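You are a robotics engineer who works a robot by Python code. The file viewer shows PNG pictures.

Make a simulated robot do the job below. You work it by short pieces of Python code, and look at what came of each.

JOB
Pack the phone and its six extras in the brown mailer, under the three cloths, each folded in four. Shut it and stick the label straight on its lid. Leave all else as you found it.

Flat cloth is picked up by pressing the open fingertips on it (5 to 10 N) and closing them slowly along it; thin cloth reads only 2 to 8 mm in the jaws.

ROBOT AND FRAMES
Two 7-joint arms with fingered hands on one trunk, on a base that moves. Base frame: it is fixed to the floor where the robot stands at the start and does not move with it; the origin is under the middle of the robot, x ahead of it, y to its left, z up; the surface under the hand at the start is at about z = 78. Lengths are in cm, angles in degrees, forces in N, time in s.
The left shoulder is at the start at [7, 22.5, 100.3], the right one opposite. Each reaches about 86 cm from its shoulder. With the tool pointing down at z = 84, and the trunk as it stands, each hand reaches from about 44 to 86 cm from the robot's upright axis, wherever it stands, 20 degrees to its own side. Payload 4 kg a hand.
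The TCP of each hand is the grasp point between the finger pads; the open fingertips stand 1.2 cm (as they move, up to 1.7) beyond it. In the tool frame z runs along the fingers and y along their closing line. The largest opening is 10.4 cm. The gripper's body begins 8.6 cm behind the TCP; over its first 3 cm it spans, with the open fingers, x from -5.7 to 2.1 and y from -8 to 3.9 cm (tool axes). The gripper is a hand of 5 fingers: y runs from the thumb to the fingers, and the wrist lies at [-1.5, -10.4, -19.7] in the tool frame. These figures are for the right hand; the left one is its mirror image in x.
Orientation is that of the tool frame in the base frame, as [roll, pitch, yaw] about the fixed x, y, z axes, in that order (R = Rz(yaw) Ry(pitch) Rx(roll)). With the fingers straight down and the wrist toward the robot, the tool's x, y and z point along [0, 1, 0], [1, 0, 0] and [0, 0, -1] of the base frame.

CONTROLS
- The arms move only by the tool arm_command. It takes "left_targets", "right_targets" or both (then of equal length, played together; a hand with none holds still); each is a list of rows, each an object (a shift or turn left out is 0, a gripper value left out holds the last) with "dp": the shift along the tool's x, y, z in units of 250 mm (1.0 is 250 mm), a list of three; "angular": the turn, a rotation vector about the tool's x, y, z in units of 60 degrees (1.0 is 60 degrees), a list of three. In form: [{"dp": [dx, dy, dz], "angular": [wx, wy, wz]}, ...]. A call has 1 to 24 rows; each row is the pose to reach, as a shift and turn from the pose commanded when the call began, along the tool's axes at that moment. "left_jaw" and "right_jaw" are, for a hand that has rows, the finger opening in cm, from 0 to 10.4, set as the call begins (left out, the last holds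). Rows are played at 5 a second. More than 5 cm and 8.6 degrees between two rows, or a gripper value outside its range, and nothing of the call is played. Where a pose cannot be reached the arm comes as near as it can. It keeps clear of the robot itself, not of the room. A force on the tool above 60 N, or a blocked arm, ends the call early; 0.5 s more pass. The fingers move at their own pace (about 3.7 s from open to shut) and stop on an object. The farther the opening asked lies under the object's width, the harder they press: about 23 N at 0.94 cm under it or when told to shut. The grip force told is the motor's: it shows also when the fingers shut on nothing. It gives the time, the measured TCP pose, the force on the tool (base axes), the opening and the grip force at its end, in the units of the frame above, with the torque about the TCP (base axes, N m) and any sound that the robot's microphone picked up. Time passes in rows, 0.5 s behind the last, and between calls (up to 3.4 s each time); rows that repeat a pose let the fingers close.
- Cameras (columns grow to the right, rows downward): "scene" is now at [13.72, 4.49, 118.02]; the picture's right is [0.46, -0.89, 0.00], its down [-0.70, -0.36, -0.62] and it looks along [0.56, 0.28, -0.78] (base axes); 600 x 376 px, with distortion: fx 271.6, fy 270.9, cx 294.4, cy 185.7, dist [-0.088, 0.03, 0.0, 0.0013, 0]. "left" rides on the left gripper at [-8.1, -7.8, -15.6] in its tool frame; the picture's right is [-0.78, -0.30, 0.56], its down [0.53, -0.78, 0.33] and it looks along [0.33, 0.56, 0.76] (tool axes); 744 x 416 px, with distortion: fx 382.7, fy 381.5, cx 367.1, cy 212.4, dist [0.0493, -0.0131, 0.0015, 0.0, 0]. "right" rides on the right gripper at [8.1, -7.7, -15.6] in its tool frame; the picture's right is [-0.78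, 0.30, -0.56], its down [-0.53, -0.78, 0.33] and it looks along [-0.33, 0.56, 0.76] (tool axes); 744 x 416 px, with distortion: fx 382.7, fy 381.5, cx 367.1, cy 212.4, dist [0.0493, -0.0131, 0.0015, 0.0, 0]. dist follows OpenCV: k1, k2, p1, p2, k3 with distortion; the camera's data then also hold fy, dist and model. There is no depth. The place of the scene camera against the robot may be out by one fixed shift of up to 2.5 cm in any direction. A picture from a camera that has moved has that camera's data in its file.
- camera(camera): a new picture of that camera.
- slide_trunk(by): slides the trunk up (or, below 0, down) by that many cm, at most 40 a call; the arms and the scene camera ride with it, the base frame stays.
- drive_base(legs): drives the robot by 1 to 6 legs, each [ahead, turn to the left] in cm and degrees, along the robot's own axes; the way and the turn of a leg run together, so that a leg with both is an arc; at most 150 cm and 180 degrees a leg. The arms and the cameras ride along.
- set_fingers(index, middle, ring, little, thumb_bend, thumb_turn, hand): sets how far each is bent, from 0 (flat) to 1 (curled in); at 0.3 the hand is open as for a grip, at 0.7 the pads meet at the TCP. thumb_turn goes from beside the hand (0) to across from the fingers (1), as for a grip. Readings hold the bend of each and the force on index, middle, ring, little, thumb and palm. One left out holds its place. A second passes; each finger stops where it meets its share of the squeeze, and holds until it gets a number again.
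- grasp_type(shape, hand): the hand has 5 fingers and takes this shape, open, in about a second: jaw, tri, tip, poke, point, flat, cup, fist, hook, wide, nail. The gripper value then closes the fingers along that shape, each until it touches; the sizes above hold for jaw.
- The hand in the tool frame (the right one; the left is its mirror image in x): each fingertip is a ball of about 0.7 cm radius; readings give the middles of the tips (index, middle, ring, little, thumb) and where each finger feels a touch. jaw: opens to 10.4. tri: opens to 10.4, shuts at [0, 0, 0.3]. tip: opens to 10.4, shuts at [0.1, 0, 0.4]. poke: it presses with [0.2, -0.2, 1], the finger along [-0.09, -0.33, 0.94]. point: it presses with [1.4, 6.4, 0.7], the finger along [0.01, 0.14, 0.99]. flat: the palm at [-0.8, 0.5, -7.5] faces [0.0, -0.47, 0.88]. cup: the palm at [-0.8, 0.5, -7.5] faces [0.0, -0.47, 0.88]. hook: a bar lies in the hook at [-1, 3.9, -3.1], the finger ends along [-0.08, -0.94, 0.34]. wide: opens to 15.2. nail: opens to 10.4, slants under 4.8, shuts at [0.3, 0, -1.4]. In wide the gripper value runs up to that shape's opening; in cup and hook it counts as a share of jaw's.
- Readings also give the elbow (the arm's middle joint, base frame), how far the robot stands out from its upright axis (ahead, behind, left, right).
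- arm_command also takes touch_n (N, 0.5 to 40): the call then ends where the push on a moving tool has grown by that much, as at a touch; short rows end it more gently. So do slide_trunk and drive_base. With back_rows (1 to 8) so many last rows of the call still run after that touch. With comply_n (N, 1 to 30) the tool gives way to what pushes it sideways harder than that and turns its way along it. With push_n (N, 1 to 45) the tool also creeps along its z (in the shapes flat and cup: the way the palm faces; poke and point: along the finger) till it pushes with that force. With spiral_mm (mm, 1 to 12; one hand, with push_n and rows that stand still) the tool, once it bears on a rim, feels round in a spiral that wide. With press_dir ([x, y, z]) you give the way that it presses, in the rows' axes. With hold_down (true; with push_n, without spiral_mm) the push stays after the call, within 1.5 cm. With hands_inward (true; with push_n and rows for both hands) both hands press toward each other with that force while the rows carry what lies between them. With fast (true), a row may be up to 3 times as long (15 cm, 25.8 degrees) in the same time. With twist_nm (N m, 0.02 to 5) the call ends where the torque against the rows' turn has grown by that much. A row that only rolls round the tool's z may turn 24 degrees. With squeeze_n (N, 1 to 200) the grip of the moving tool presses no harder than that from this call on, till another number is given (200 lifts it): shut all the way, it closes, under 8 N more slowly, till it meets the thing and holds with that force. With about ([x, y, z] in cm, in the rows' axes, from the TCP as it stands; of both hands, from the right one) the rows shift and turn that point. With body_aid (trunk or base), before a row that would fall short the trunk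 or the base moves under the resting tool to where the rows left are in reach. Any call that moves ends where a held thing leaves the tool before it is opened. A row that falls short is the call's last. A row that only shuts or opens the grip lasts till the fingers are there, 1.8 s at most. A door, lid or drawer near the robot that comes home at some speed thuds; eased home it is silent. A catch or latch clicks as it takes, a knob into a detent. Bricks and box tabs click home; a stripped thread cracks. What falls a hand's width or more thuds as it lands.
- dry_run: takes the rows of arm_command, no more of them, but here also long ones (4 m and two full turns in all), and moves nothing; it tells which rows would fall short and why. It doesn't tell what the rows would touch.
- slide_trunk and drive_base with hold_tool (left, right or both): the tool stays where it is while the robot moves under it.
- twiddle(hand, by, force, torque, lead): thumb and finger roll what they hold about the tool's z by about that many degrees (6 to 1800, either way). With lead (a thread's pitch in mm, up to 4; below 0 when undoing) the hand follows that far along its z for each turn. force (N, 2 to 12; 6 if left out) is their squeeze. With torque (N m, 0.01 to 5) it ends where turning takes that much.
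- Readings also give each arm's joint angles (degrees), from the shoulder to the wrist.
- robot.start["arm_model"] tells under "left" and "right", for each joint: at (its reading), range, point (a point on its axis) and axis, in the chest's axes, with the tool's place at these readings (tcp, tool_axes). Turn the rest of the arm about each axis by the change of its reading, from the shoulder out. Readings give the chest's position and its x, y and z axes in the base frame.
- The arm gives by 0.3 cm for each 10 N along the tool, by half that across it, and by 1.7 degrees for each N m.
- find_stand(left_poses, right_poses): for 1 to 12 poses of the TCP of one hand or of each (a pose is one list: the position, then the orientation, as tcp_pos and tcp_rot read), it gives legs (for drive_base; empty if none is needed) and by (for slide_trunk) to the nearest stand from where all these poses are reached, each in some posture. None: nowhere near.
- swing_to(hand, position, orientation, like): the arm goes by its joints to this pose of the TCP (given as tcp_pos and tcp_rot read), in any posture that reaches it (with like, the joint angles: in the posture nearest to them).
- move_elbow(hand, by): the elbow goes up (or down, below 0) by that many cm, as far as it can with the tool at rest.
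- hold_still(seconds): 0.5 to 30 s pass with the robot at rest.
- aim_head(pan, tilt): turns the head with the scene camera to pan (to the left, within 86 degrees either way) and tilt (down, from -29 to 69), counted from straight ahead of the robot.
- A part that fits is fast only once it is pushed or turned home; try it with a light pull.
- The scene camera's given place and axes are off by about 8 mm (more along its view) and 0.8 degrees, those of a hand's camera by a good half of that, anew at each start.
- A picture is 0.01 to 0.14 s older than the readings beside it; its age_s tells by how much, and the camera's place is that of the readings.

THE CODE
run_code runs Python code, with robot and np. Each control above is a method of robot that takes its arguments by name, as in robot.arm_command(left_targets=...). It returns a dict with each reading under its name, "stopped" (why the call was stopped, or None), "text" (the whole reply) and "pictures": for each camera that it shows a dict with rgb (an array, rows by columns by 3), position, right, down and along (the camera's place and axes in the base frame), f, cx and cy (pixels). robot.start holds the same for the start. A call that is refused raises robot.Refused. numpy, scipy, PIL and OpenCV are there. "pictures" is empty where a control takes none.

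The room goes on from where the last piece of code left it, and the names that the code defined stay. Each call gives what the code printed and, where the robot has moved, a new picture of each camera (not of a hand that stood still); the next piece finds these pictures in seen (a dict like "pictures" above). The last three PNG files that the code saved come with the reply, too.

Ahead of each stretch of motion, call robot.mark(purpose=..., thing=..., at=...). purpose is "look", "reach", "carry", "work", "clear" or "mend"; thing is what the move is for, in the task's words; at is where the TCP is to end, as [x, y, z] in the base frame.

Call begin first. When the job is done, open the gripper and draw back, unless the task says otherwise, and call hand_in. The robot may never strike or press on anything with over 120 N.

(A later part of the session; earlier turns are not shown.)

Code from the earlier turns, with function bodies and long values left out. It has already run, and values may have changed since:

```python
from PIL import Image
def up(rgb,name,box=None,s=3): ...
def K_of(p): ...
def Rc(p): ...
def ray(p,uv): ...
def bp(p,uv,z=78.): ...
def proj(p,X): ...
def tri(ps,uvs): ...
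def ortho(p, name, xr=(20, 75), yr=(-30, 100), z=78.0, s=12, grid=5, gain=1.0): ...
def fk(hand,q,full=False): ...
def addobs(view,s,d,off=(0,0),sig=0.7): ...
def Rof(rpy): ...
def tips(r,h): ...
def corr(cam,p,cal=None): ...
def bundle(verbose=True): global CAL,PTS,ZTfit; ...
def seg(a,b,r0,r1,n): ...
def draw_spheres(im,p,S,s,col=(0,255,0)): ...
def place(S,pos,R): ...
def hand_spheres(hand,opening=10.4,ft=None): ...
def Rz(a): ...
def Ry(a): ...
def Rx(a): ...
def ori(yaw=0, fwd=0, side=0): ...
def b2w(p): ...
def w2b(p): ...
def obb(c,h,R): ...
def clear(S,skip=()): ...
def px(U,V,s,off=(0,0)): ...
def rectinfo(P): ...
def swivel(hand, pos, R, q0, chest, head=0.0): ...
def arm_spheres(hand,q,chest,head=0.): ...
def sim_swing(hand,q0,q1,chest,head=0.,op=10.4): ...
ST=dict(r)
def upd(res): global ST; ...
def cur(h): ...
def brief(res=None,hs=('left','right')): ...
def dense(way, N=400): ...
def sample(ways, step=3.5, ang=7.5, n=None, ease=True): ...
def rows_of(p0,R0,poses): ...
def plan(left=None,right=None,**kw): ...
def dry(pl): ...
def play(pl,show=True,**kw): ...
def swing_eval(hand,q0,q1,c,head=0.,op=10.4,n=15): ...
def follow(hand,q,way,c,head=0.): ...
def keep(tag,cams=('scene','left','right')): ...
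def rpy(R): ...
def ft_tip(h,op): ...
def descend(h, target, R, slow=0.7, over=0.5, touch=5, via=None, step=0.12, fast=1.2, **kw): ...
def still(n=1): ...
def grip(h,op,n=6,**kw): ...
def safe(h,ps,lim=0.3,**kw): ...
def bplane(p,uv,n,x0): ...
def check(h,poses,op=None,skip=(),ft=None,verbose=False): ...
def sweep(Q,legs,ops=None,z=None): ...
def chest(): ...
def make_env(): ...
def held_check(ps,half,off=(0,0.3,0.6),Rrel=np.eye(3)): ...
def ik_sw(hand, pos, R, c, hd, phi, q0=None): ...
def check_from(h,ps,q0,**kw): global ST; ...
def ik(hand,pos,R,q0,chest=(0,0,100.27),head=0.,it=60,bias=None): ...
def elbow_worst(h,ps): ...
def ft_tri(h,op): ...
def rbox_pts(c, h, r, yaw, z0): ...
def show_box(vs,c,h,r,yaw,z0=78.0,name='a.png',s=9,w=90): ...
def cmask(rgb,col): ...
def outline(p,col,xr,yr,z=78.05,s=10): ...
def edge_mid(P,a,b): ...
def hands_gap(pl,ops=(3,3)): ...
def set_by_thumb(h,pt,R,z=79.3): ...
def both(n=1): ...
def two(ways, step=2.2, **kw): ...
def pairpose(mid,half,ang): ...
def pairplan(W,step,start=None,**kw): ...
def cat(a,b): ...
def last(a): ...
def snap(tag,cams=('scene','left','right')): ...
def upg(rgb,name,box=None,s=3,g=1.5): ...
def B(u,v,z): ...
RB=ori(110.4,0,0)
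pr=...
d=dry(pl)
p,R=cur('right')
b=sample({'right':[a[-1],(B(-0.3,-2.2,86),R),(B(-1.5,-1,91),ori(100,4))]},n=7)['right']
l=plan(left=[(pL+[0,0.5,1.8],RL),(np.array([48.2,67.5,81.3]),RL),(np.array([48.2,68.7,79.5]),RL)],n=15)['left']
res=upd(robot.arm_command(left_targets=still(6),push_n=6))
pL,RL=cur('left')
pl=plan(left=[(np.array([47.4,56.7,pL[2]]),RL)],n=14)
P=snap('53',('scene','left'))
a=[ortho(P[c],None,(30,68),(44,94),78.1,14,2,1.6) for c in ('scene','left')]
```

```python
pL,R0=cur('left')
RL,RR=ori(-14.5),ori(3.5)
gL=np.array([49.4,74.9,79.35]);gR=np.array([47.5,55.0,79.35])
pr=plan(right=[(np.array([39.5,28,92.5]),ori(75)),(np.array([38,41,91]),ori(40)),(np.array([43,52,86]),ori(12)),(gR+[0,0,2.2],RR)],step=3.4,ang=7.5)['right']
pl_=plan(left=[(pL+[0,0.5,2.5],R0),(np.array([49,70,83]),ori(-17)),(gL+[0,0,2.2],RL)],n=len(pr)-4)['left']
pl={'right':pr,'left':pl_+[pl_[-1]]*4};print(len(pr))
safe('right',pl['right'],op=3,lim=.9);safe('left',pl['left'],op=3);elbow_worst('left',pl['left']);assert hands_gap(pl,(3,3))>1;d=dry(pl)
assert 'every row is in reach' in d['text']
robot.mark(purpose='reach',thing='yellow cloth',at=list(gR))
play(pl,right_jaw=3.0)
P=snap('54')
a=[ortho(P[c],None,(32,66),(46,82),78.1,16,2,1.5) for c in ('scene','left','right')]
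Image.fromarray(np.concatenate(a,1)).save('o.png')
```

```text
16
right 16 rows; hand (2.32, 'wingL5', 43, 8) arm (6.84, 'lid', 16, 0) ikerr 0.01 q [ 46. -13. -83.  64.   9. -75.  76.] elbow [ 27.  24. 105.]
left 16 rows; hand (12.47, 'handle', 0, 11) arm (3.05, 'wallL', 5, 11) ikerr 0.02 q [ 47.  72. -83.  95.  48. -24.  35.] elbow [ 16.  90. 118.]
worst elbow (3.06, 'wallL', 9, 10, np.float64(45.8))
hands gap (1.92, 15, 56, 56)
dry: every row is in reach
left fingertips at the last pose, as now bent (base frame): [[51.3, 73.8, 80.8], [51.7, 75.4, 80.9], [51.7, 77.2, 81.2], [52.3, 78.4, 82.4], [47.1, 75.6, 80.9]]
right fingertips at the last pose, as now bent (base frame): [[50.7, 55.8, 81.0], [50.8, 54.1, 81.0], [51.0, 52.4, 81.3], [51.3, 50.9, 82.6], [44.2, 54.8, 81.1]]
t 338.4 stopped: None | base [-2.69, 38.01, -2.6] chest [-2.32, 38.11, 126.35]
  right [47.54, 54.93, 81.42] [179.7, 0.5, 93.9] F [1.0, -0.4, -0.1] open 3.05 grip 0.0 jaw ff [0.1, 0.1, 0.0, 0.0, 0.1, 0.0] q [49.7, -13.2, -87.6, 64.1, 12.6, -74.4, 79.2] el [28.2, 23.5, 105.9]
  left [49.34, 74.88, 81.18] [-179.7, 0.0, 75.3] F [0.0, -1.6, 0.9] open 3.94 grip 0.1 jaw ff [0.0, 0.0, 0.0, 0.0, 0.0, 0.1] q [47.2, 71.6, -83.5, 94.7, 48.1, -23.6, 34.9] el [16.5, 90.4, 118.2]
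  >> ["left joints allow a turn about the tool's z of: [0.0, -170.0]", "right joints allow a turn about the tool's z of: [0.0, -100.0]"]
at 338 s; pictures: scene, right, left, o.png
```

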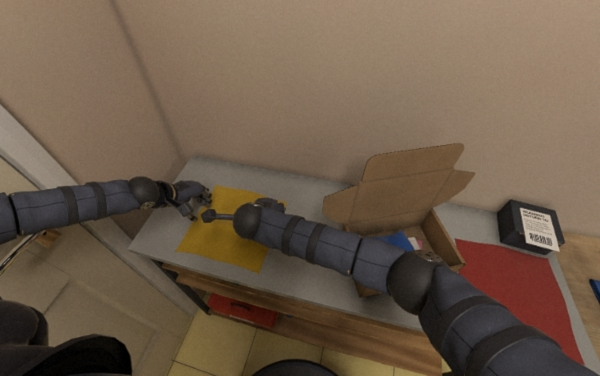

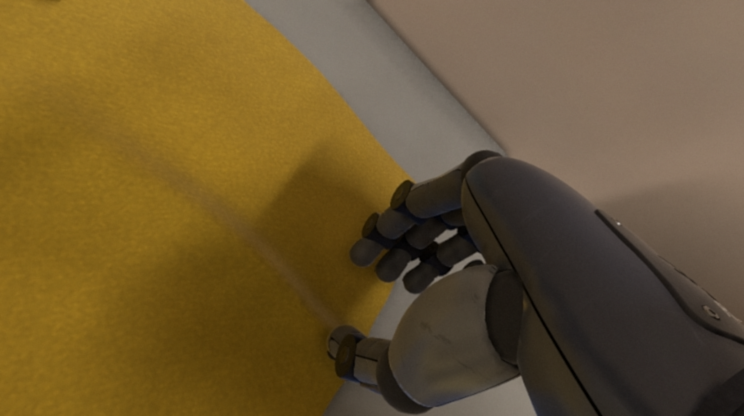

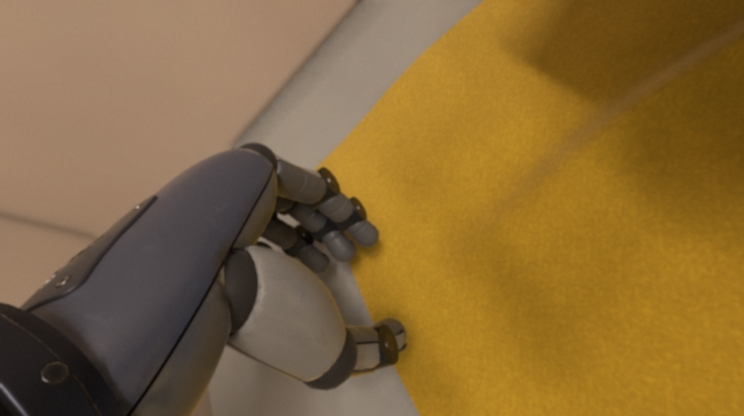

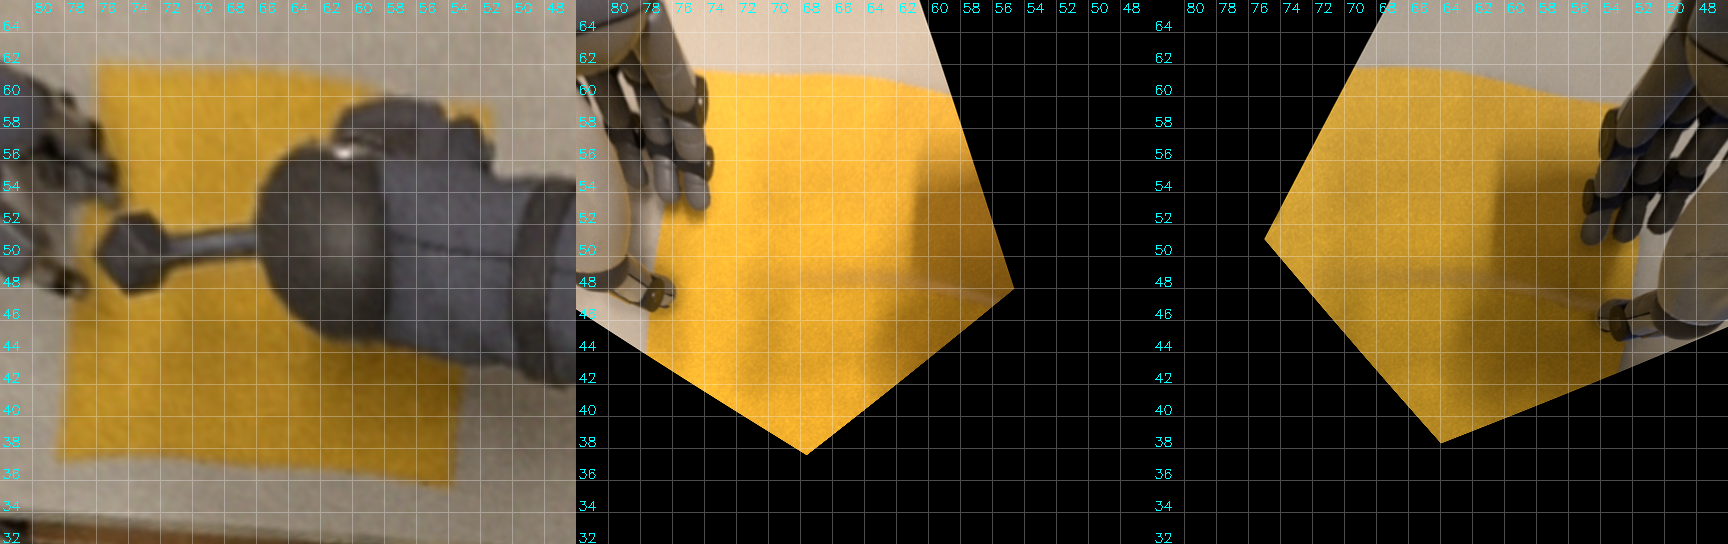

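```python
gL=np.array([49.6,74.8,79.35]);gR=np.array([47.6,55.0,79.35])
pl=plan(left=[(gL,RL)],right=[(gR,RR)],n=4)
robot.mark(purpose='reach',thing='yellow cloth',at=list(gR))
play(pl,show=False,left_jaw=3.2,right_jaw=3.2)
res=upd(robot.arm_command(**both(6),push_n=8));brief(res)
res=upd(robot.arm_command(**both(9),left_jaw=0,right_jaw=0,squeeze_n=16,push_n=7));brief(res)
pL,_=cur('left');pR,_=cur('right')
half=np.linalg.norm((pL-pR)[:2])/2-0.05;mid=(pL+pR)/2;print(half,mid)
W=[(mid+[0,0,5],-5.5,RL,RR),(mid+[-1,-0.8,10.5],-5.5,ori(-16),ori(5)),(mid+[-3,-1.8,13.8],-5,ori(-17,-2),ori(7,-2))]
pl=pairplan(W,step=1.7)
safe('right',pl['right'],op=0,lim=.9);safe('left',pl['left'],op=0);assert hands_gap(pl,(0,0))>0.8
robot.mark(purpose='work',thing='yellow cloth',at=list(pl['right'][-1][0]))
play(pl)
P=snap('55')
upg(P['scene']['rgb'],'s.png',(160,160,320,280),7,1.6)
```

```text
t 341.2 stopped: None | base [-2.68, 38.01, -2.6] chest [-2.5, 38.03, 126.35]
  left [49.65, 74.78, 79.18] [179.9, -0.2, 75.4] F [-1.2, -0.1, 7.3] open 3.12 grip 0.2 jaw ff [0.0, 0.1, 0.0, 0.0, 0.0, 0.0] q [45.0, 68.9, -83.0, 91.0, 45.6, -21.6, 36.2] el [17.1, 89.8, 116.8]
  right [47.56, 55.1, 79.25] [179.9, -0.1, 93.4] F [0.5, -0.8, 8.8] open 3.12 grip 0.2 jaw ff [0.0, 0.0, 0.0, 0.0, 0.0, 0.0] q [47.8, -14.5, -87.9, 59.3, 11.2, -70.6, 79.8] el [27.4, 24.3, 105.3]
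  >> ['left_mean force: [-0.86, -0.47, 6.43]', 'right_mean force: [0.64, -0.51, 7.04]', "left joints allow a turn about the tool's z of: [0.0, -190.0]", "right joints allow a turn about the tool's z of: [0.0, -60.0]"]
t 344.8 stopped: None | base [-2.69, 38.01, -2.6] chest [-2.53, 38.06, 126.35]
  left [49.59, 74.72, 79.22] [179.7, -0.1, 75.3] F [-2.2, -0.9, 8.6] open 0.0 grip 15.6 jaw ff [0.0, 0.1, 0.0, 0.0, 0.1, 0.0] q [44.8, 69.0, -82.9, 91.2, 45.4, -21.4, 36.4] el [17.1, 89.8, 116.8]
  right [47.51, 55.27, 79.22] [179.7, -0.4, 93.4] F [0.4, 3.4, 5.5] open 0.0 grip 15.9 jaw ff [0.0, 0.0, 0.0, 0.1, 0.0, 0.1] q [47.6, -14.5, -87.8, 59.3, 10.8, -70.3, 80.1] el [27.3, 24.3, 105.2]
  >> ['left_mean force: [-2.14, -1.04, 6.49]', 'right_mean force: [0.49, 2.41, 6.52]', "left joints allow a turn about the tool's z of: [0.0, -190.0]", "right joints allow a turn about the tool's z of: [0.0, -60.0]"]
9.730451165462663 [48.55 65.   79.22]
right 10 rows; hand (8.06, 'wingL5', 40, 9) arm (9.53, 'wingL5', 10, 0) ikerr 0.01 q [ 56.  -8. -80.  86.  21. -92.  74.] elbow [ 31.  20. 109.]
left 10 rows; hand (12.67, 'handle', 0, 0) arm (1.47, 'wallL', 5, 9) ikerr 0.02 q [ 57.  83. -80. 113.  61. -39.  28.] elbow [ 12.  92. 123.]
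hands gap (1.4, 3, 56, 56)
t 346.0 stopped: stopped in row 4 (right hand): the held thing left the tool; the commanded pose is now the measured one | base [-2.69, 38.01, -2.6] chest [-2.31, 38.13, 126.34]
  left [49.55, 74.77, 83.4] [-179.9, 0.0, 75.8] F [0.1, 0.1, -1.6] open 0.0 grip 15.9 jaw ff [0.0, 0.0, 0.0, 0.0, 0.1, 0.0] q [48.2, 73.4, -81.7, 97.7, 49.7, -26.5, 34.3] el [16.0, 90.8, 119.0]
  right [47.69, 55.13, 83.35] [-179.6, 0.3, 93.2] F [1.3, 0.0, 0.6] open 0.0 grip 7.4 jaw ff [0.0, 0.0, 0.0, 0.0, 0.0, 0.0] q [50.2, -13.3, -84.8, 66.0, 13.0, -77.3, 77.6] el [28.4, 23.6, 106.2]
  >> ["left joints allow a turn about the tool's z of: [0.0, -160.0]", "right joints allow a turn about the tool's z of: [0.0, -110.0]", 'stopped in row 4 (right hand): the held thing left the tool; the commanded pose is now the measured one']
at 346 s; pictures: scene, right, left, s.png
```

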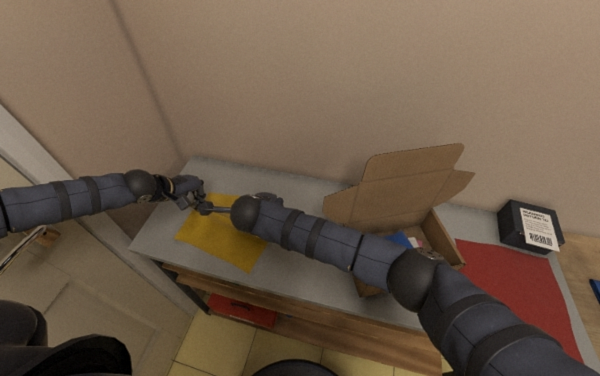

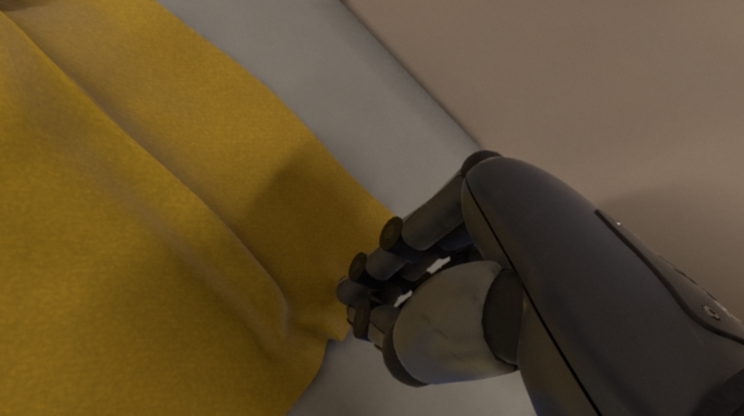

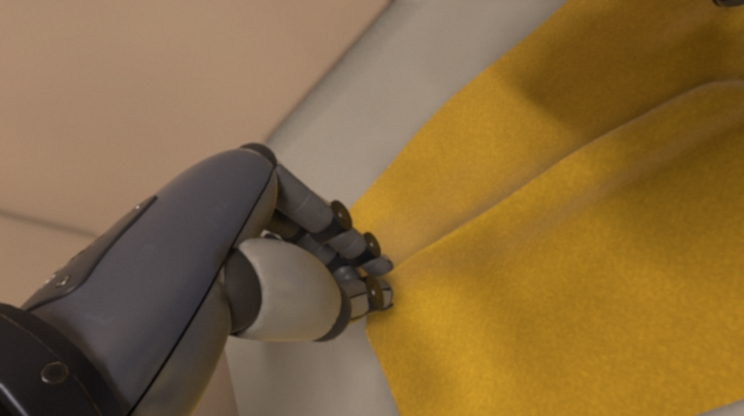

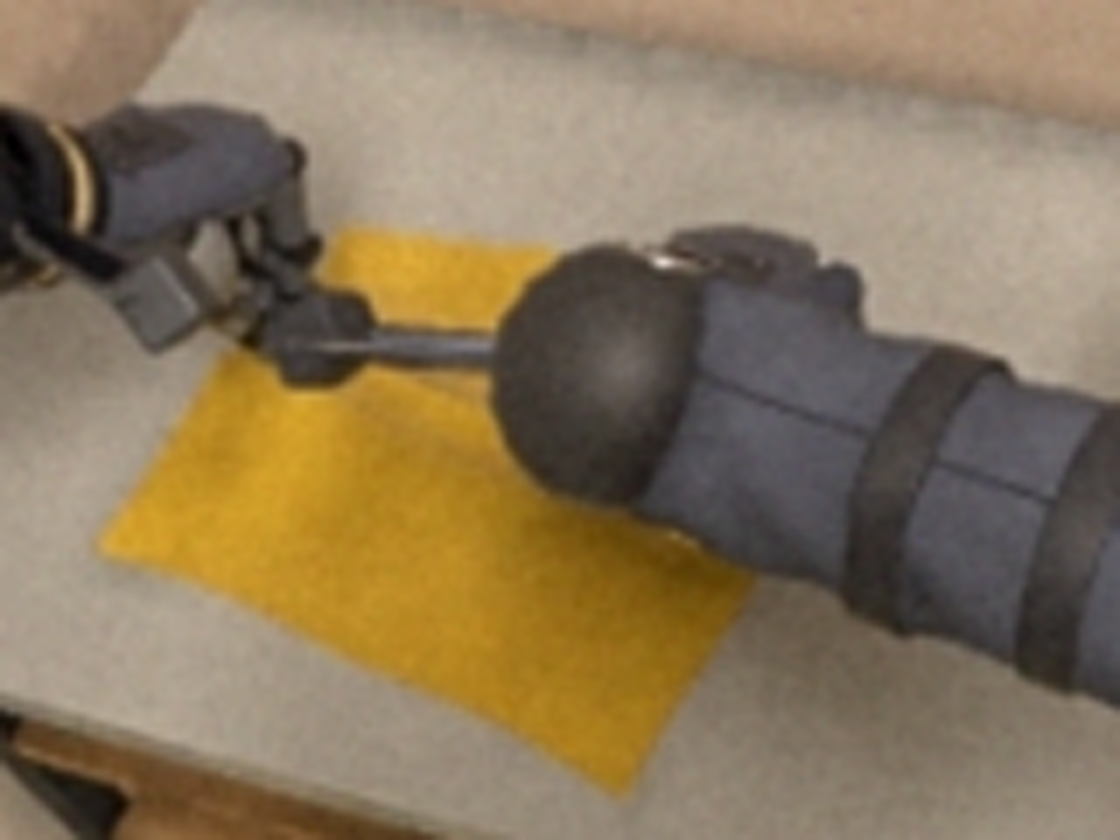

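```python
a=[ortho(P[c],None,(32,66),(46,82),78.1,16,2,1.5) for c in ('scene','left','right')]
Image.fromarray(np.concatenate(a,1)).save('o.png')
upg(P['left']['rgb'],'l.png',(300,180,500,380),5,1.6)
print(ST['left_fingertips'],ST['right_fingertips'])
```

```text
[[-0.63, 0.58, 0.58], [1.16, 0.46, 0.36], [2.81, -0.08, -0.06], [4.19, 0.1, -1.18], [-0.01, -0.69, 0.37]] [[0.67, -0.14, 0.39], [-0.99, 0.13, 0.32], [-2.74, 0.33, -0.06], [-4.27, 0.54, -1.21], [-0.31, -0.59, 0.13]]
at 346 s; pictures: o.png, l.png
```

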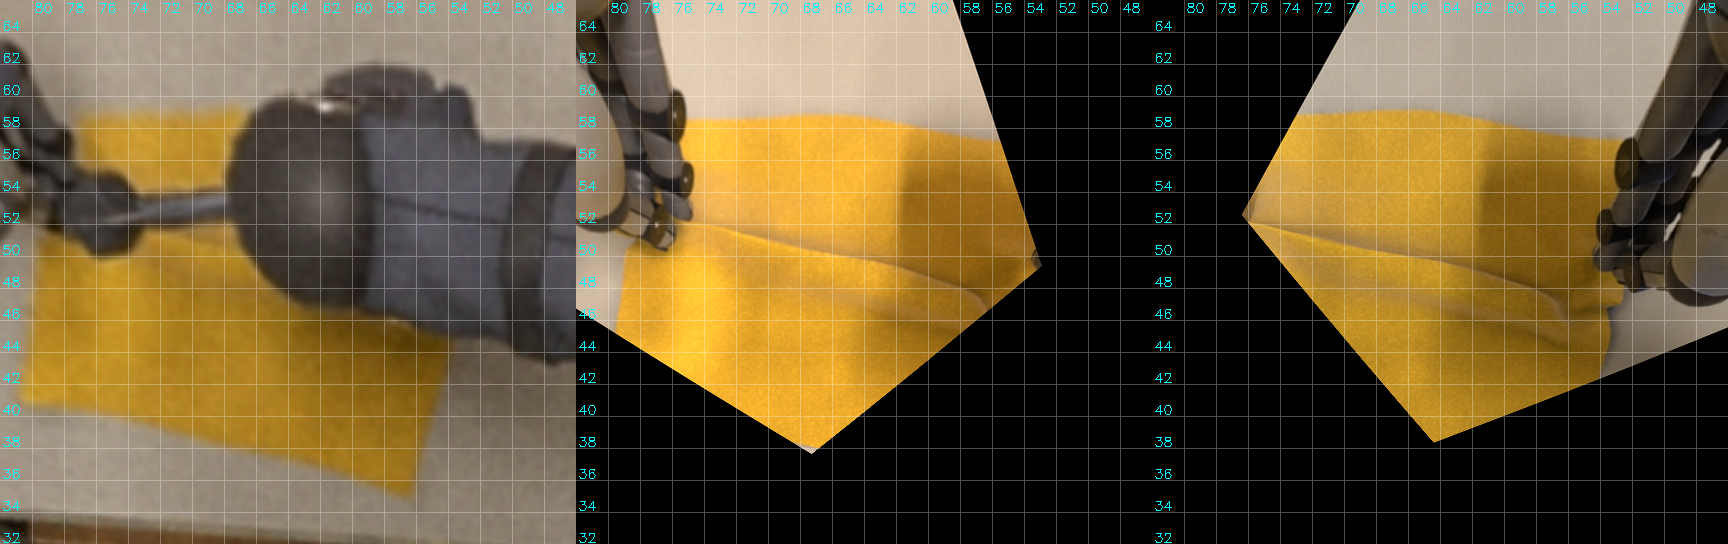

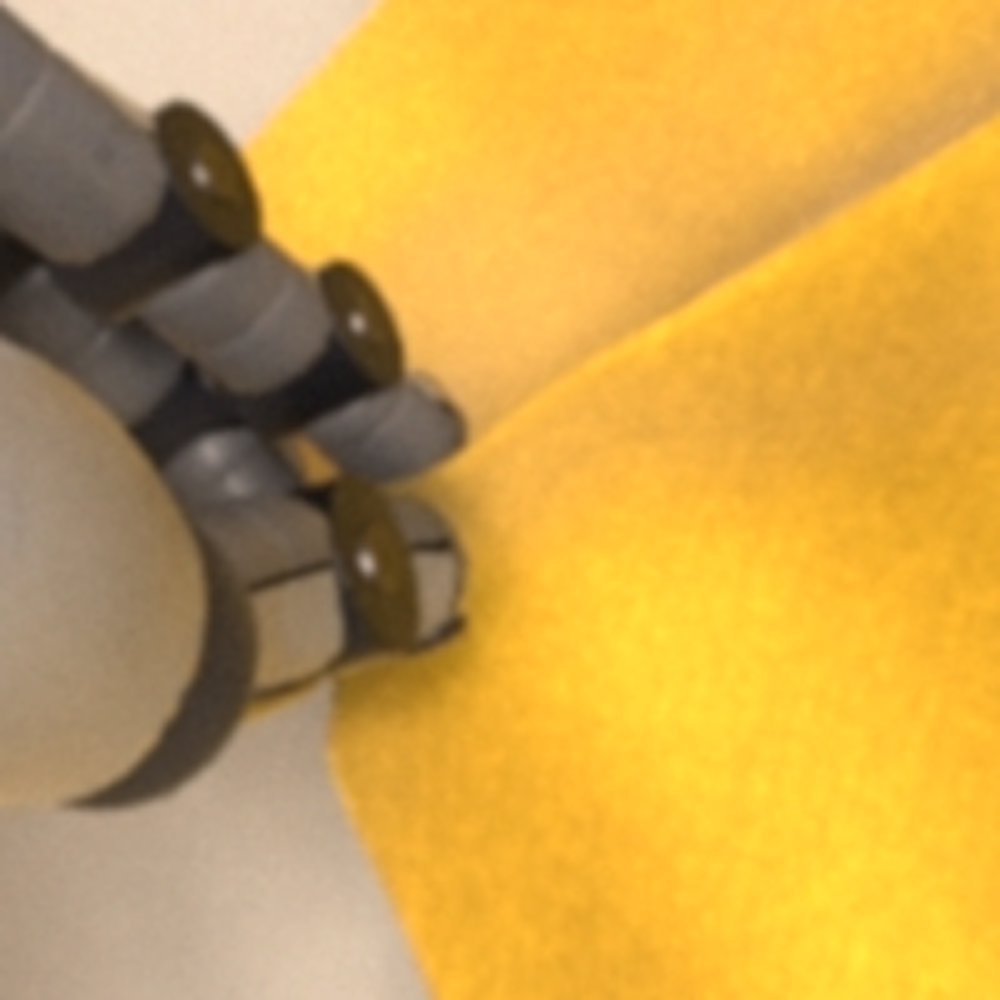

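```python
RL,RR=ori(-16),ori(2)
gL=np.array([49.6,75.0,79.4]);gR=np.array([46.5,56.0,79.4])
pl=plan(left=[(gL+[0,0,2.3],RL)],right=[(gR+[0,0,2.5],RR)],n=3)
robot.mark(purpose='mend',thing='yellow cloth',at=list(gR))
play(pl,show=False,right_jaw=5.0)
a=plan(left=[(gL+[0,0,1.9],RL)],right=[(gR+[0,0,1.9],RR)],n=5,ease=False)
b=sample({'left':[a['left'][-1],(gL,RL)],'right':[a['right'][-1],(gR,RR)]},n=4)
pl=cat(a,b);assert hands_gap(pl,(4,5))>0.7
play(pl,show=False,left_jaw=4.2)
res=upd(robot.arm_command(**both(6),push_n=8));brief(res)
P=snap('56')
a=[ortho(P[c],None,(32,66),(46,82),78.1,16,2,1.5) for c in ('scene','left','right')]
Image.fromarray(np.concatenate(a,1)).save('o.png')
```

```text
hands gap (1.22, 4, 56, 56)
t 351.4 stopped: None | base [-2.69, 38.01, -2.6] chest [-2.49, 38.04, 126.31]
  left [49.6, 74.96, 79.14] [179.8, -0.2, 74.0] F [-0.3, -1.1, 7.0] open 4.22 grip 0.1 jaw ff [0.1, 0.1, 0.0, 0.0, 0.0, 0.1] q [44.8, 69.1, -82.7, 90.6, 48.7, -20.6, 32.1] el [17.0, 89.8, 116.8]
  right [46.49, 56.01, 79.24] [-180.0, 0.2, 91.8] F [0.8, 0.3, 9.5] open 4.99 grip 0.1 jaw ff [0.0, 0.1, 0.0, 0.0, 0.0, 0.0] q [51.7, -16.5, -95.1, 58.5, 16.8, -71.6, 86.6] el [28.3, 25.3, 106.9]
  >> ['left_mean force: [-0.03, -0.92, 5.17]', 'right_mean force: [1.43, 0.56, 7.13]', "left joints allow a turn about the tool's z of: [0.0, -190.0]", "right joints allow a turn about the tool's z of: [0.0, -60.0]"]
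at 351 s; pictures: scene, right, left, o.png
```

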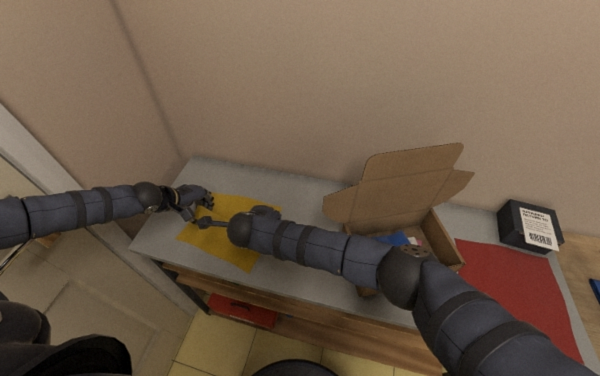

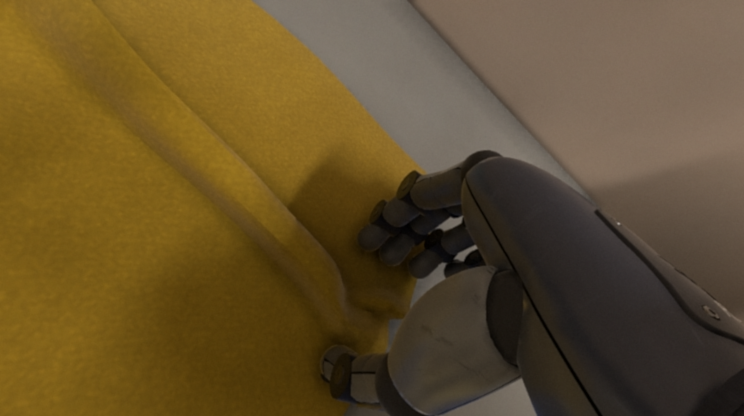

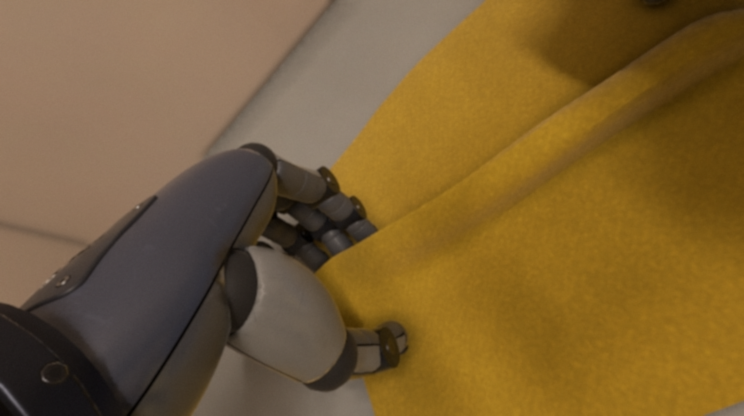

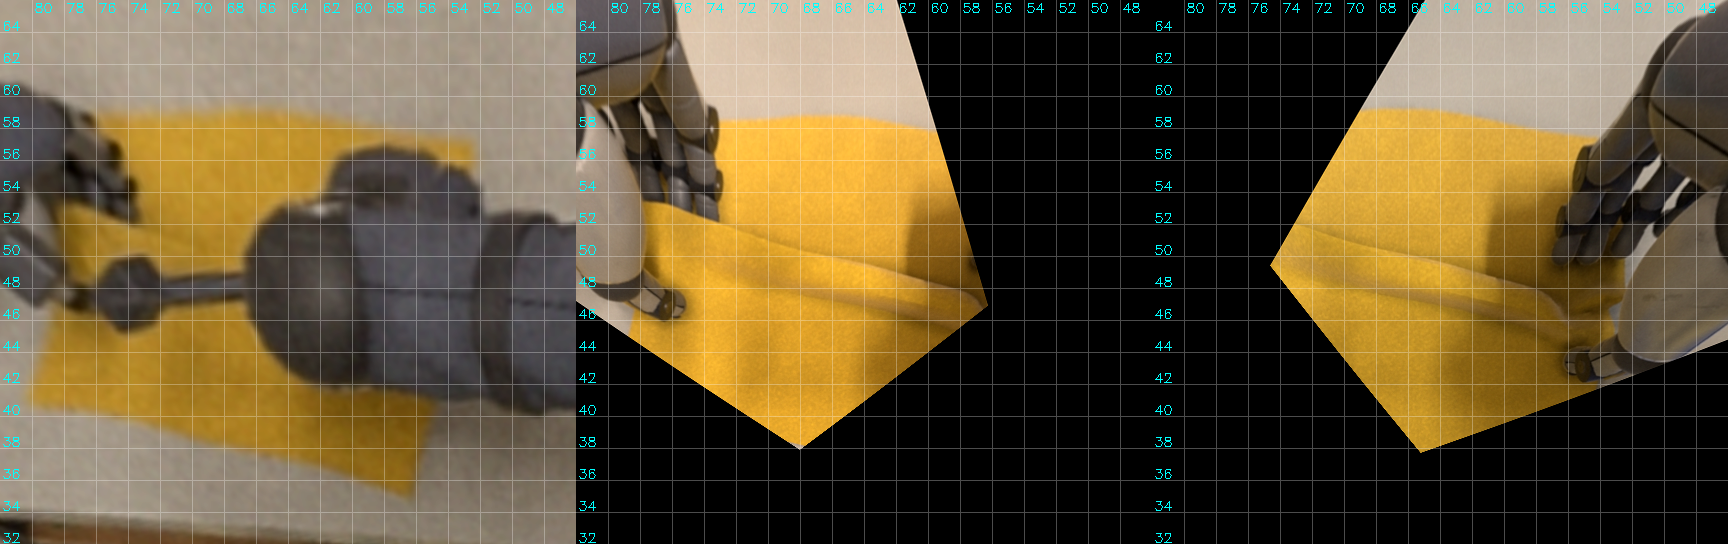

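```python
pL,RL=cur('left');pR,RR=cur('right')
e=(pL-pR);e[2]=0;e/=np.linalg.norm(e)
pl=plan(left=[(pL-e*0.25,RL)],right=[(pR+e*0.25,RR)],n=11,ease=False)
robot.mark(purpose='reach',thing='yellow cloth',at=list(pR))
play(pl,left_jaw=0,right_jaw=0,squeeze_n=18,push_n=7)
pL,_=cur('left');pR,_=cur('right')
half=np.linalg.norm((pL-pR)[:2])/2-0.1;mid=(pL+pR)/2;print(half,mid)
W=[(mid+[0,0,5],-9,ori(-19),ori(2)),(mid+[-1,-0.8,9.5],-7,ori(-20),ori(6)),(mid+[-3,-1.8,12.5],-5,ori(-20,-2),ori(9,-2))]
pl=pairplan(W,step=1.7)
safe('right',pl['right'],op=0,lim=.9);safe('left',pl['left'],op=0);assert hands_gap(pl,(0,0))>0.5
robot.mark(purpose='work',thing='yellow cloth',at=list(pl['right'][-1][0]))
play(pl)
P=snap('57')
upg(P['scene']['rgb'],'s.png',(160,160,320,280),7,1.6)
```

```text
t 356.0 stopped: None | base [-2.69, 38.01, -2.6] chest [-2.52, 38.05, 126.31]
  left [49.57, 74.87, 79.2] [179.9, -0.3, 74.1] F [1.0, 0.4, 7.4] open 0.0 grip 18.1 jaw ff [0.1, 0.0, 0.0, 0.0, 0.6, 0.0] q [44.7, 69.1, -82.5, 90.8, 48.4, -21.1, 32.3] el [17.0, 89.8, 116.8]
  right [46.42, 56.25, 79.25] [179.9, 0.1, 92.0] F [-0.5, -2.0, 6.7] open 0.0 grip 18.0 jaw ff [0.0, 0.0, 0.0, 0.0, 0.0, 0.1] q [51.5, -16.8, -95.0, 58.2, 16.6, -71.5, 86.5] el [28.2, 25.5, 106.9]
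  >> ['left_touch: [-, -, -, -, [-0.27, -1.44, 1.33]]', "left joints allow a turn about the tool's z of: [0.0, -180.0]", "right joints allow a turn about the tool's z of: [0.0, -60.0]"]
9.342283886857038 [48.   65.56 79.22]
right 10 rows; hand (9.04, 'wingL5', 40, 9) arm (10.39, 'wingL5', 10, 0) ikerr 0.01 q [ 61.  -8. -87.  84.  27. -87.  79.] elbow [ 32.  21. 111.]
left 10 rows; hand (12.19, 'handle', 0, 3) arm (1.46, 'wallL', 5, 9) ikerr 0.02 q [ 57.  83. -82. 112.  63. -36.  23.] elbow [ 12.  92. 123.]
hands gap (0.82, 0, 56, 56)
t 358.4 stopped: None | base [-2.69, 38.01, -2.6] chest [-2.33, 38.11, 126.29]
  left [45.77, 73.01, 91.39] [-178.1, 0.2, 70.0] F [0.5, 0.1, -1.9] open 0.0 grip 17.8 jaw ff [0.0, 0.0, 0.0, 0.0, 0.0, 0.1] q [54.7, 83.2, -80.0, 112.6, 61.8, -35.2, 23.7] el [12.4, 92.5, 123.2]
  right [44.3, 54.38, 91.35] [-177.7, 0.2, 98.9] F [0.5, 0.5, 0.1] open 0.0 grip 18.0 jaw ff [0.0, 0.0, 0.0, 0.0, 0.0, 0.0] q [59.1, -8.3, -85.6, 84.2, 24.6, -87.6, 77.2] el [31.7, 20.6, 109.8]
  >> ["left joints allow a turn about the tool's z of: [180.0, -150.0]", "right joints allow a turn about the tool's z of: [20.0, -130.0]"]
at 359 s; pictures: scene, right, left, s.png
```

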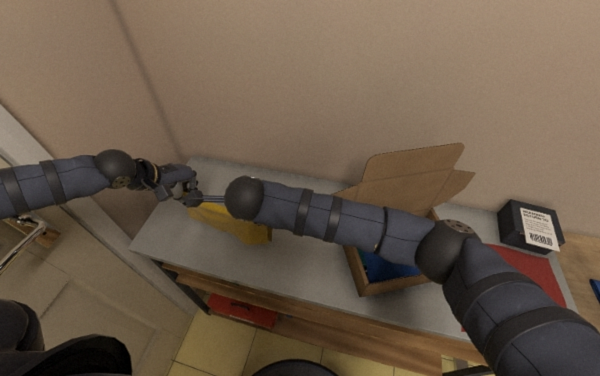

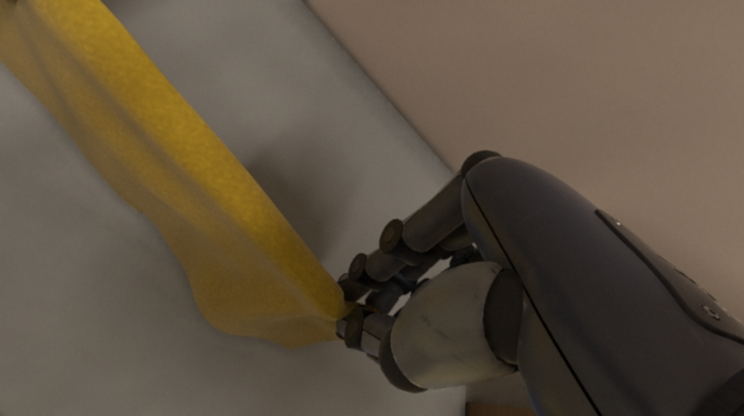

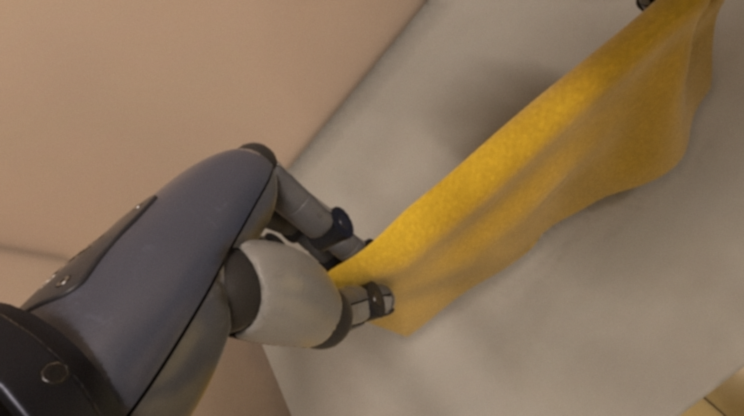

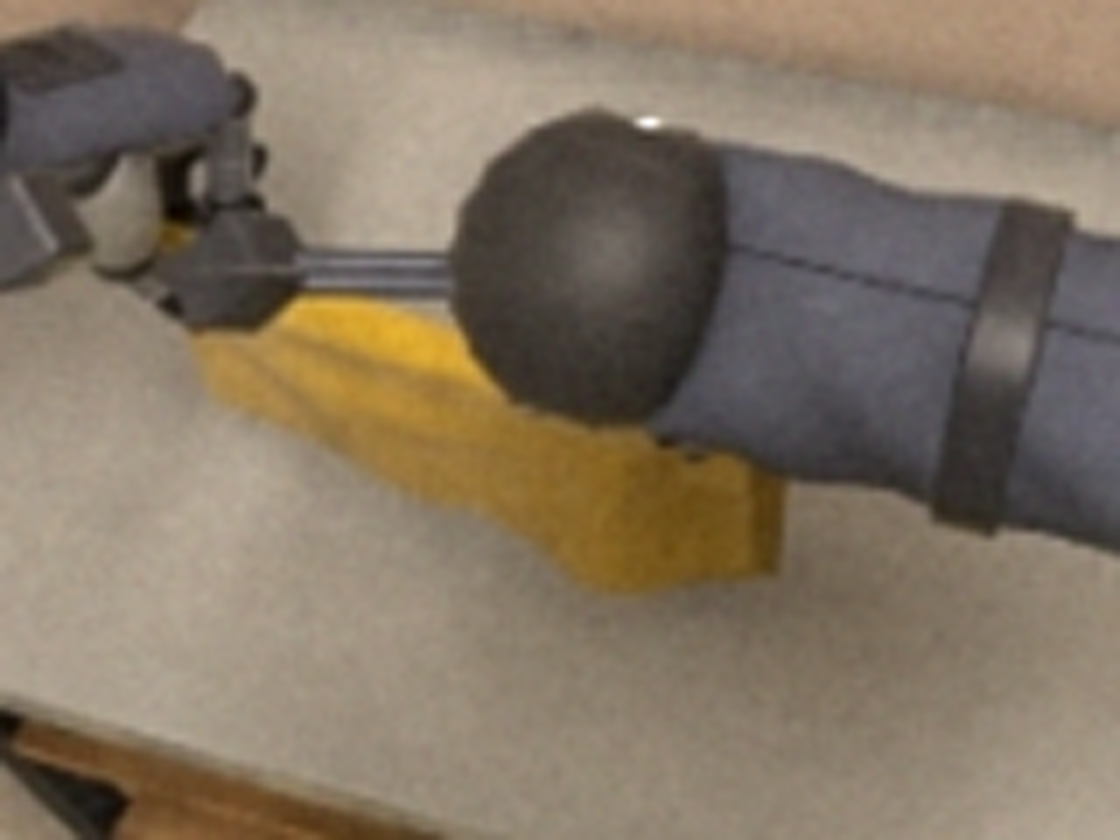

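```python
Wa=[([37,60,91.3],-4.5,ori(-24,-8),ori(13,-6)),([30.8,58,89.5],-4.5,ori(-27,-13),ori(15,-10)),([28.8,57.6,86.3],-4.5,ori(-27,-13),ori(15,-10)),([29.5,57.5,83.2],-4.5,ori(-25,-9),ori(14,-8))]
Wb=[([33,57.4,81.9],-4.5,ori(-23,-4),ori(11,-3)),([38,57.3,81.4],-4.5,ori(-20,3),ori(8,4)),([44.5,57.2,80.8],-4,ori(-17,12),ori(7,14))]
p1=pairplan(Wa,step=2.2);p2=pairplan(Wb,step=1.15,start=last(p1))
pl=cat(p1,p2);print(len(p1['left']),len(p2['left']))
safe('right',pl['right'],op=0,lim=.9);safe('left',pl['left'],op=0);elbow_worst('left',pl['left']);assert hands_gap(pl,(0,0))>0.8;d=dry(pl)
assert 'every row is in reach' in d['text']
robot.mark(purpose='work',thing='yellow cloth',at=list(p2['right'][-1][0]))
res=play(p1,show=False)
if not res['stopped']: play(p2)
P=snap('58')
upg(P['scene']['rgb'],'s.png',(180,190,330,300),7,1.6)
a=[ortho(P[c],None,(28,54),(40,74),78.2,17,2,1.5) for c in ('scene','left','right')]
Image.fromarray(np.concatenate(a,1)).save('o.png')
```

```text
12 15
right 27 rows; hand (4.11, 'wingL5', 15, 26) arm (9.65, 'wingL5', 16, 26) ikerr 0.02 q [  50.    3. -101.   89.   -3.  -79.   95.] elbow [ 29.  14. 105.]
left 27 rows; hand (14.11, 'handle', 0, 0) arm (1.07, 'wallL', 5, 7) ikerr 0.02 q [ 33.  71. -80. 109. -10. -27.  85.] elbow [ 14.  90. 116.]
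worst elbow (1.06, 'wallL', 9, 5, np.float64(30.4))
hands gap (2.28, 0, 56, 56)
dry: every row is in reach
left fingertips at the last pose, as now bent (base frame): [[45.3, 65.7, 80.5], [46.1, 67.4, 80.4], [46.0, 69.2, 80.7], [46.4, 70.6, 82.0], [44.4, 66.7, 80.2]]
right fingertips at the last pose, as now bent (base frame): [[44.0, 48.7, 80.4], [44.4, 46.8, 80.4], [44.3, 45.2, 80.6], [44.3, 43.6, 82.0], [42.7, 47.8, 80.1]]
t 365.2 stopped: None | base [-2.69, 38.01, -2.6] chest [-2.33, 38.12, 126.36]
  left [45.22, 66.59, 80.9] [167.9, -0.4, 73.3] F [-1.9, 0.0, 0.5] open 0.0 grip 18.0 jaw ff [0.0, 0.1, 0.0, 0.0, 0.0, 0.0] q [33.3, 71.1, -79.7, 109.4, -9.7, -27.8, 84.9] el [14.5, 90.4, 116.1]
  right [43.96, 47.88, 80.9] [165.6, 0.1, 97.1] F [0.8, 0.9, -1.3] open 0.0 grip 17.7 jaw ff [0.0, 0.0, 0.0, 0.0, 0.0, 0.1] q [49.8, 2.8, -101.4, 88.9, -3.3, -78.8, 95.3] el [28.5, 14.4, 104.7]
  >> ["left joints allow a turn about the tool's z of: [300.0, -150.0]", "right joints allow a turn about the tool's z of: [50.0, -100.0]"]
at 365 s; pictures: scene, right, left, s.png, o.png
```

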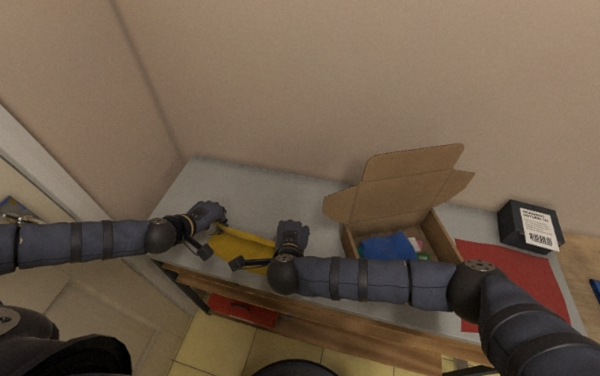

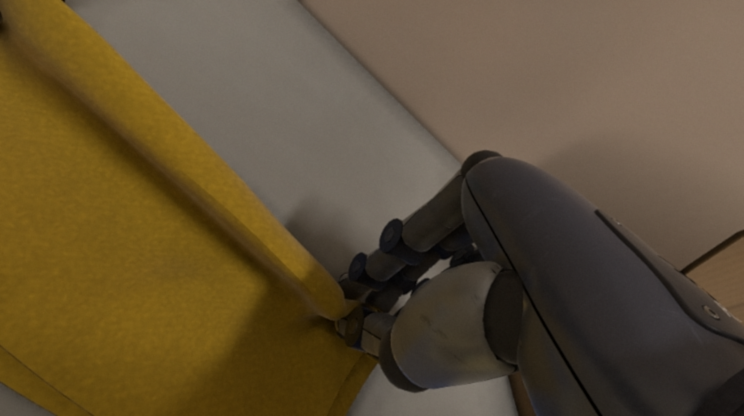

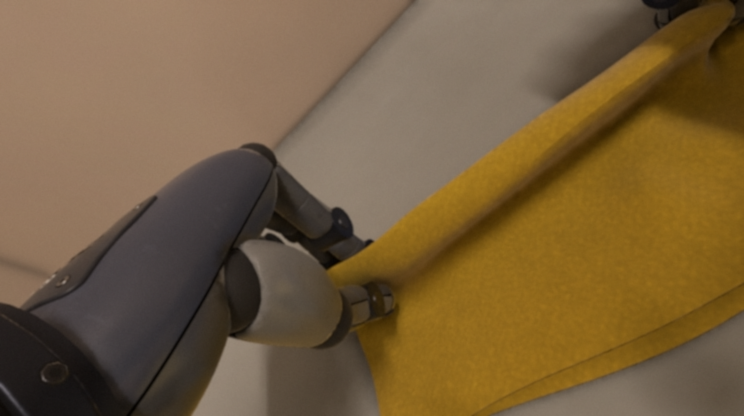

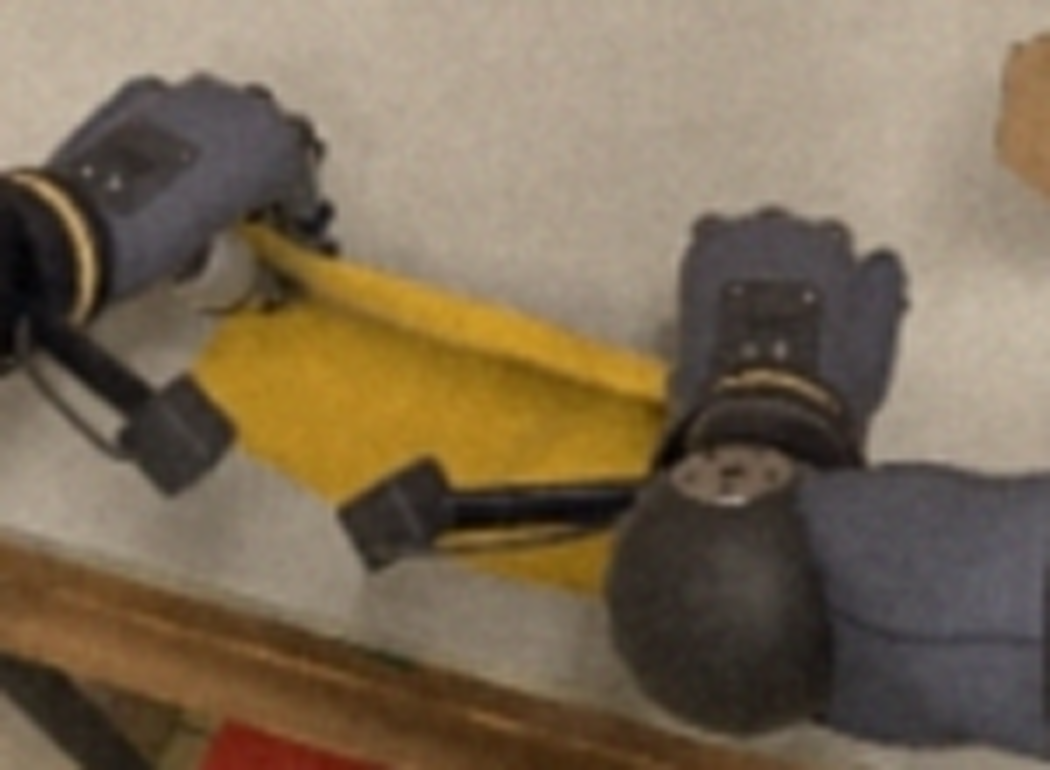

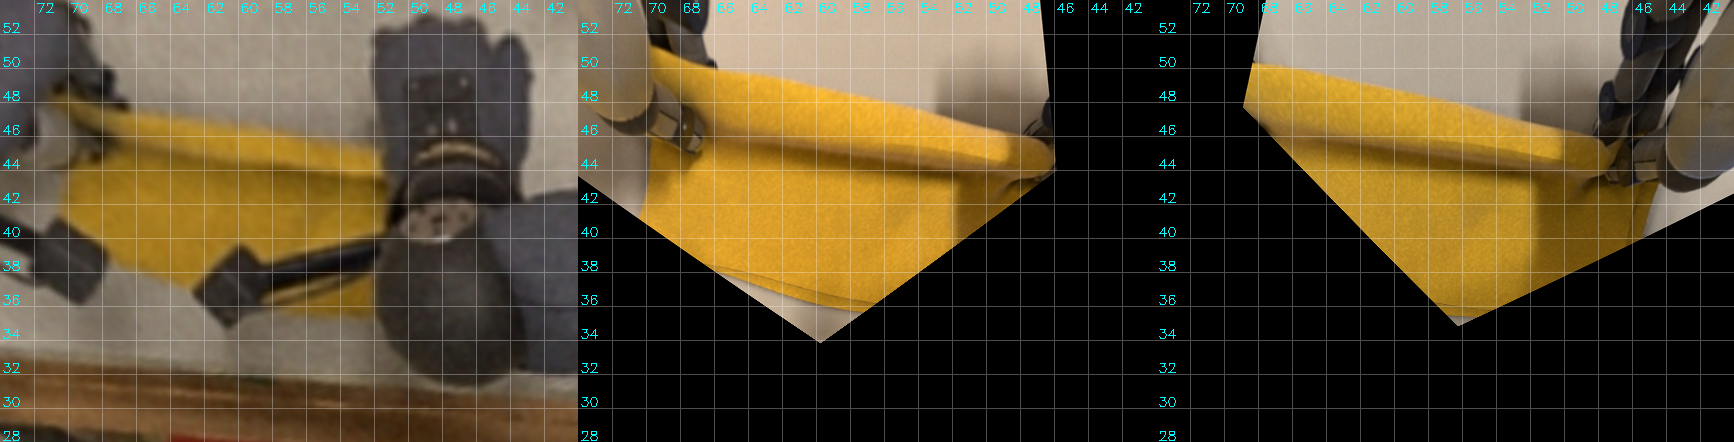

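```python
pL,RL=cur('left');pR,RR=cur('right')
R2L,R2R=ori(-18,0),ori(8,2)
pl=plan(left=[(pL+[3.2,0,0],R2L)],right=[(pR+[3.2,0.3,-0.1],R2R)],n=10,ease=False)
p2=sample({'left':[pl['left'][-1],(pL+[4.5,0.5,3.2],R2L),(np.array([49,73,87]),ori(-24,0))],'right':[pl['right'][-1],(pR+[3.8,1.3,3.2],R2R),(np.array([43.5,53,86.5]),ori(30,0))]},step=1.6)
pl=cat(pl,p2)
safe('right',pl['right'],op=6,lim=.9);safe('left',pl['left'],op=6);assert hands_gap(pl,(6,6))>0.7
robot.mark(purpose='clear',thing='yellow cloth',at=list(pl['right'][-1][0]))
play(pl,left_jaw=6,right_jaw=6)
P=snap('59')
a=[ortho(P[c],None,(30,56),(40,74),78.2,17,2,1.5) for c in ('scene','left','right')]
Image.fromarray(np.concatenate(a,1)).save('o.png')
```

```text
right 18 rows; hand (2.97, 'wingL5', 13, 10) arm (5.06, 'wingL5', 16, 9) ikerr 0.02 q [ 61.   0. -95.  88.  27. -67.  66.] elbow [ 32.  16. 110.]
left 18 rows; hand (13.24, 'handle', 0, 17) arm (2.23, 'wallL', 5, 17) ikerr 0.01 q [  70.   76. -102.  102.   65.  -24.   18.] elbow [ 17.  91. 123.]
hands gap (1.51, 12, 56, 56)
t 369.3 stopped: None | base [-2.69, 38.01, -2.6] chest [-2.32, 38.1, 126.4]
  left [49.0, 73.06, 86.88] [179.9, 0.2, 66.0] F [0.4, -2.2, 0.0] open 5.98 grip 0.0 jaw ff [0.1, 0.0, 0.0, 0.0, 0.0, 0.0] q [71.0, 75.8, -104.0, 101.2, 65.6, -23.1, 17.9] el [16.6, 91.2, 122.7]
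  right [43.47, 53.01, 86.51] [-179.7, -0.1, 120.1] F [1.0, -0.1, 0.3] open 6.02 grip 0.1 jaw ff [0.0, 0.1, 0.0, 0.0, 0.1, 0.1] q [61.3, 0.0, -95.5, 87.9, 27.8, -66.6, 66.7] el [32.4, 15.8, 110.4]
  >> ["left joints allow a turn about the tool's z of: [0.0, 0.0]", "right joints allow a turn about the tool's z of: [50.0, -110.0]"]
at 369 s; pictures: scene, right, left, o.png
```

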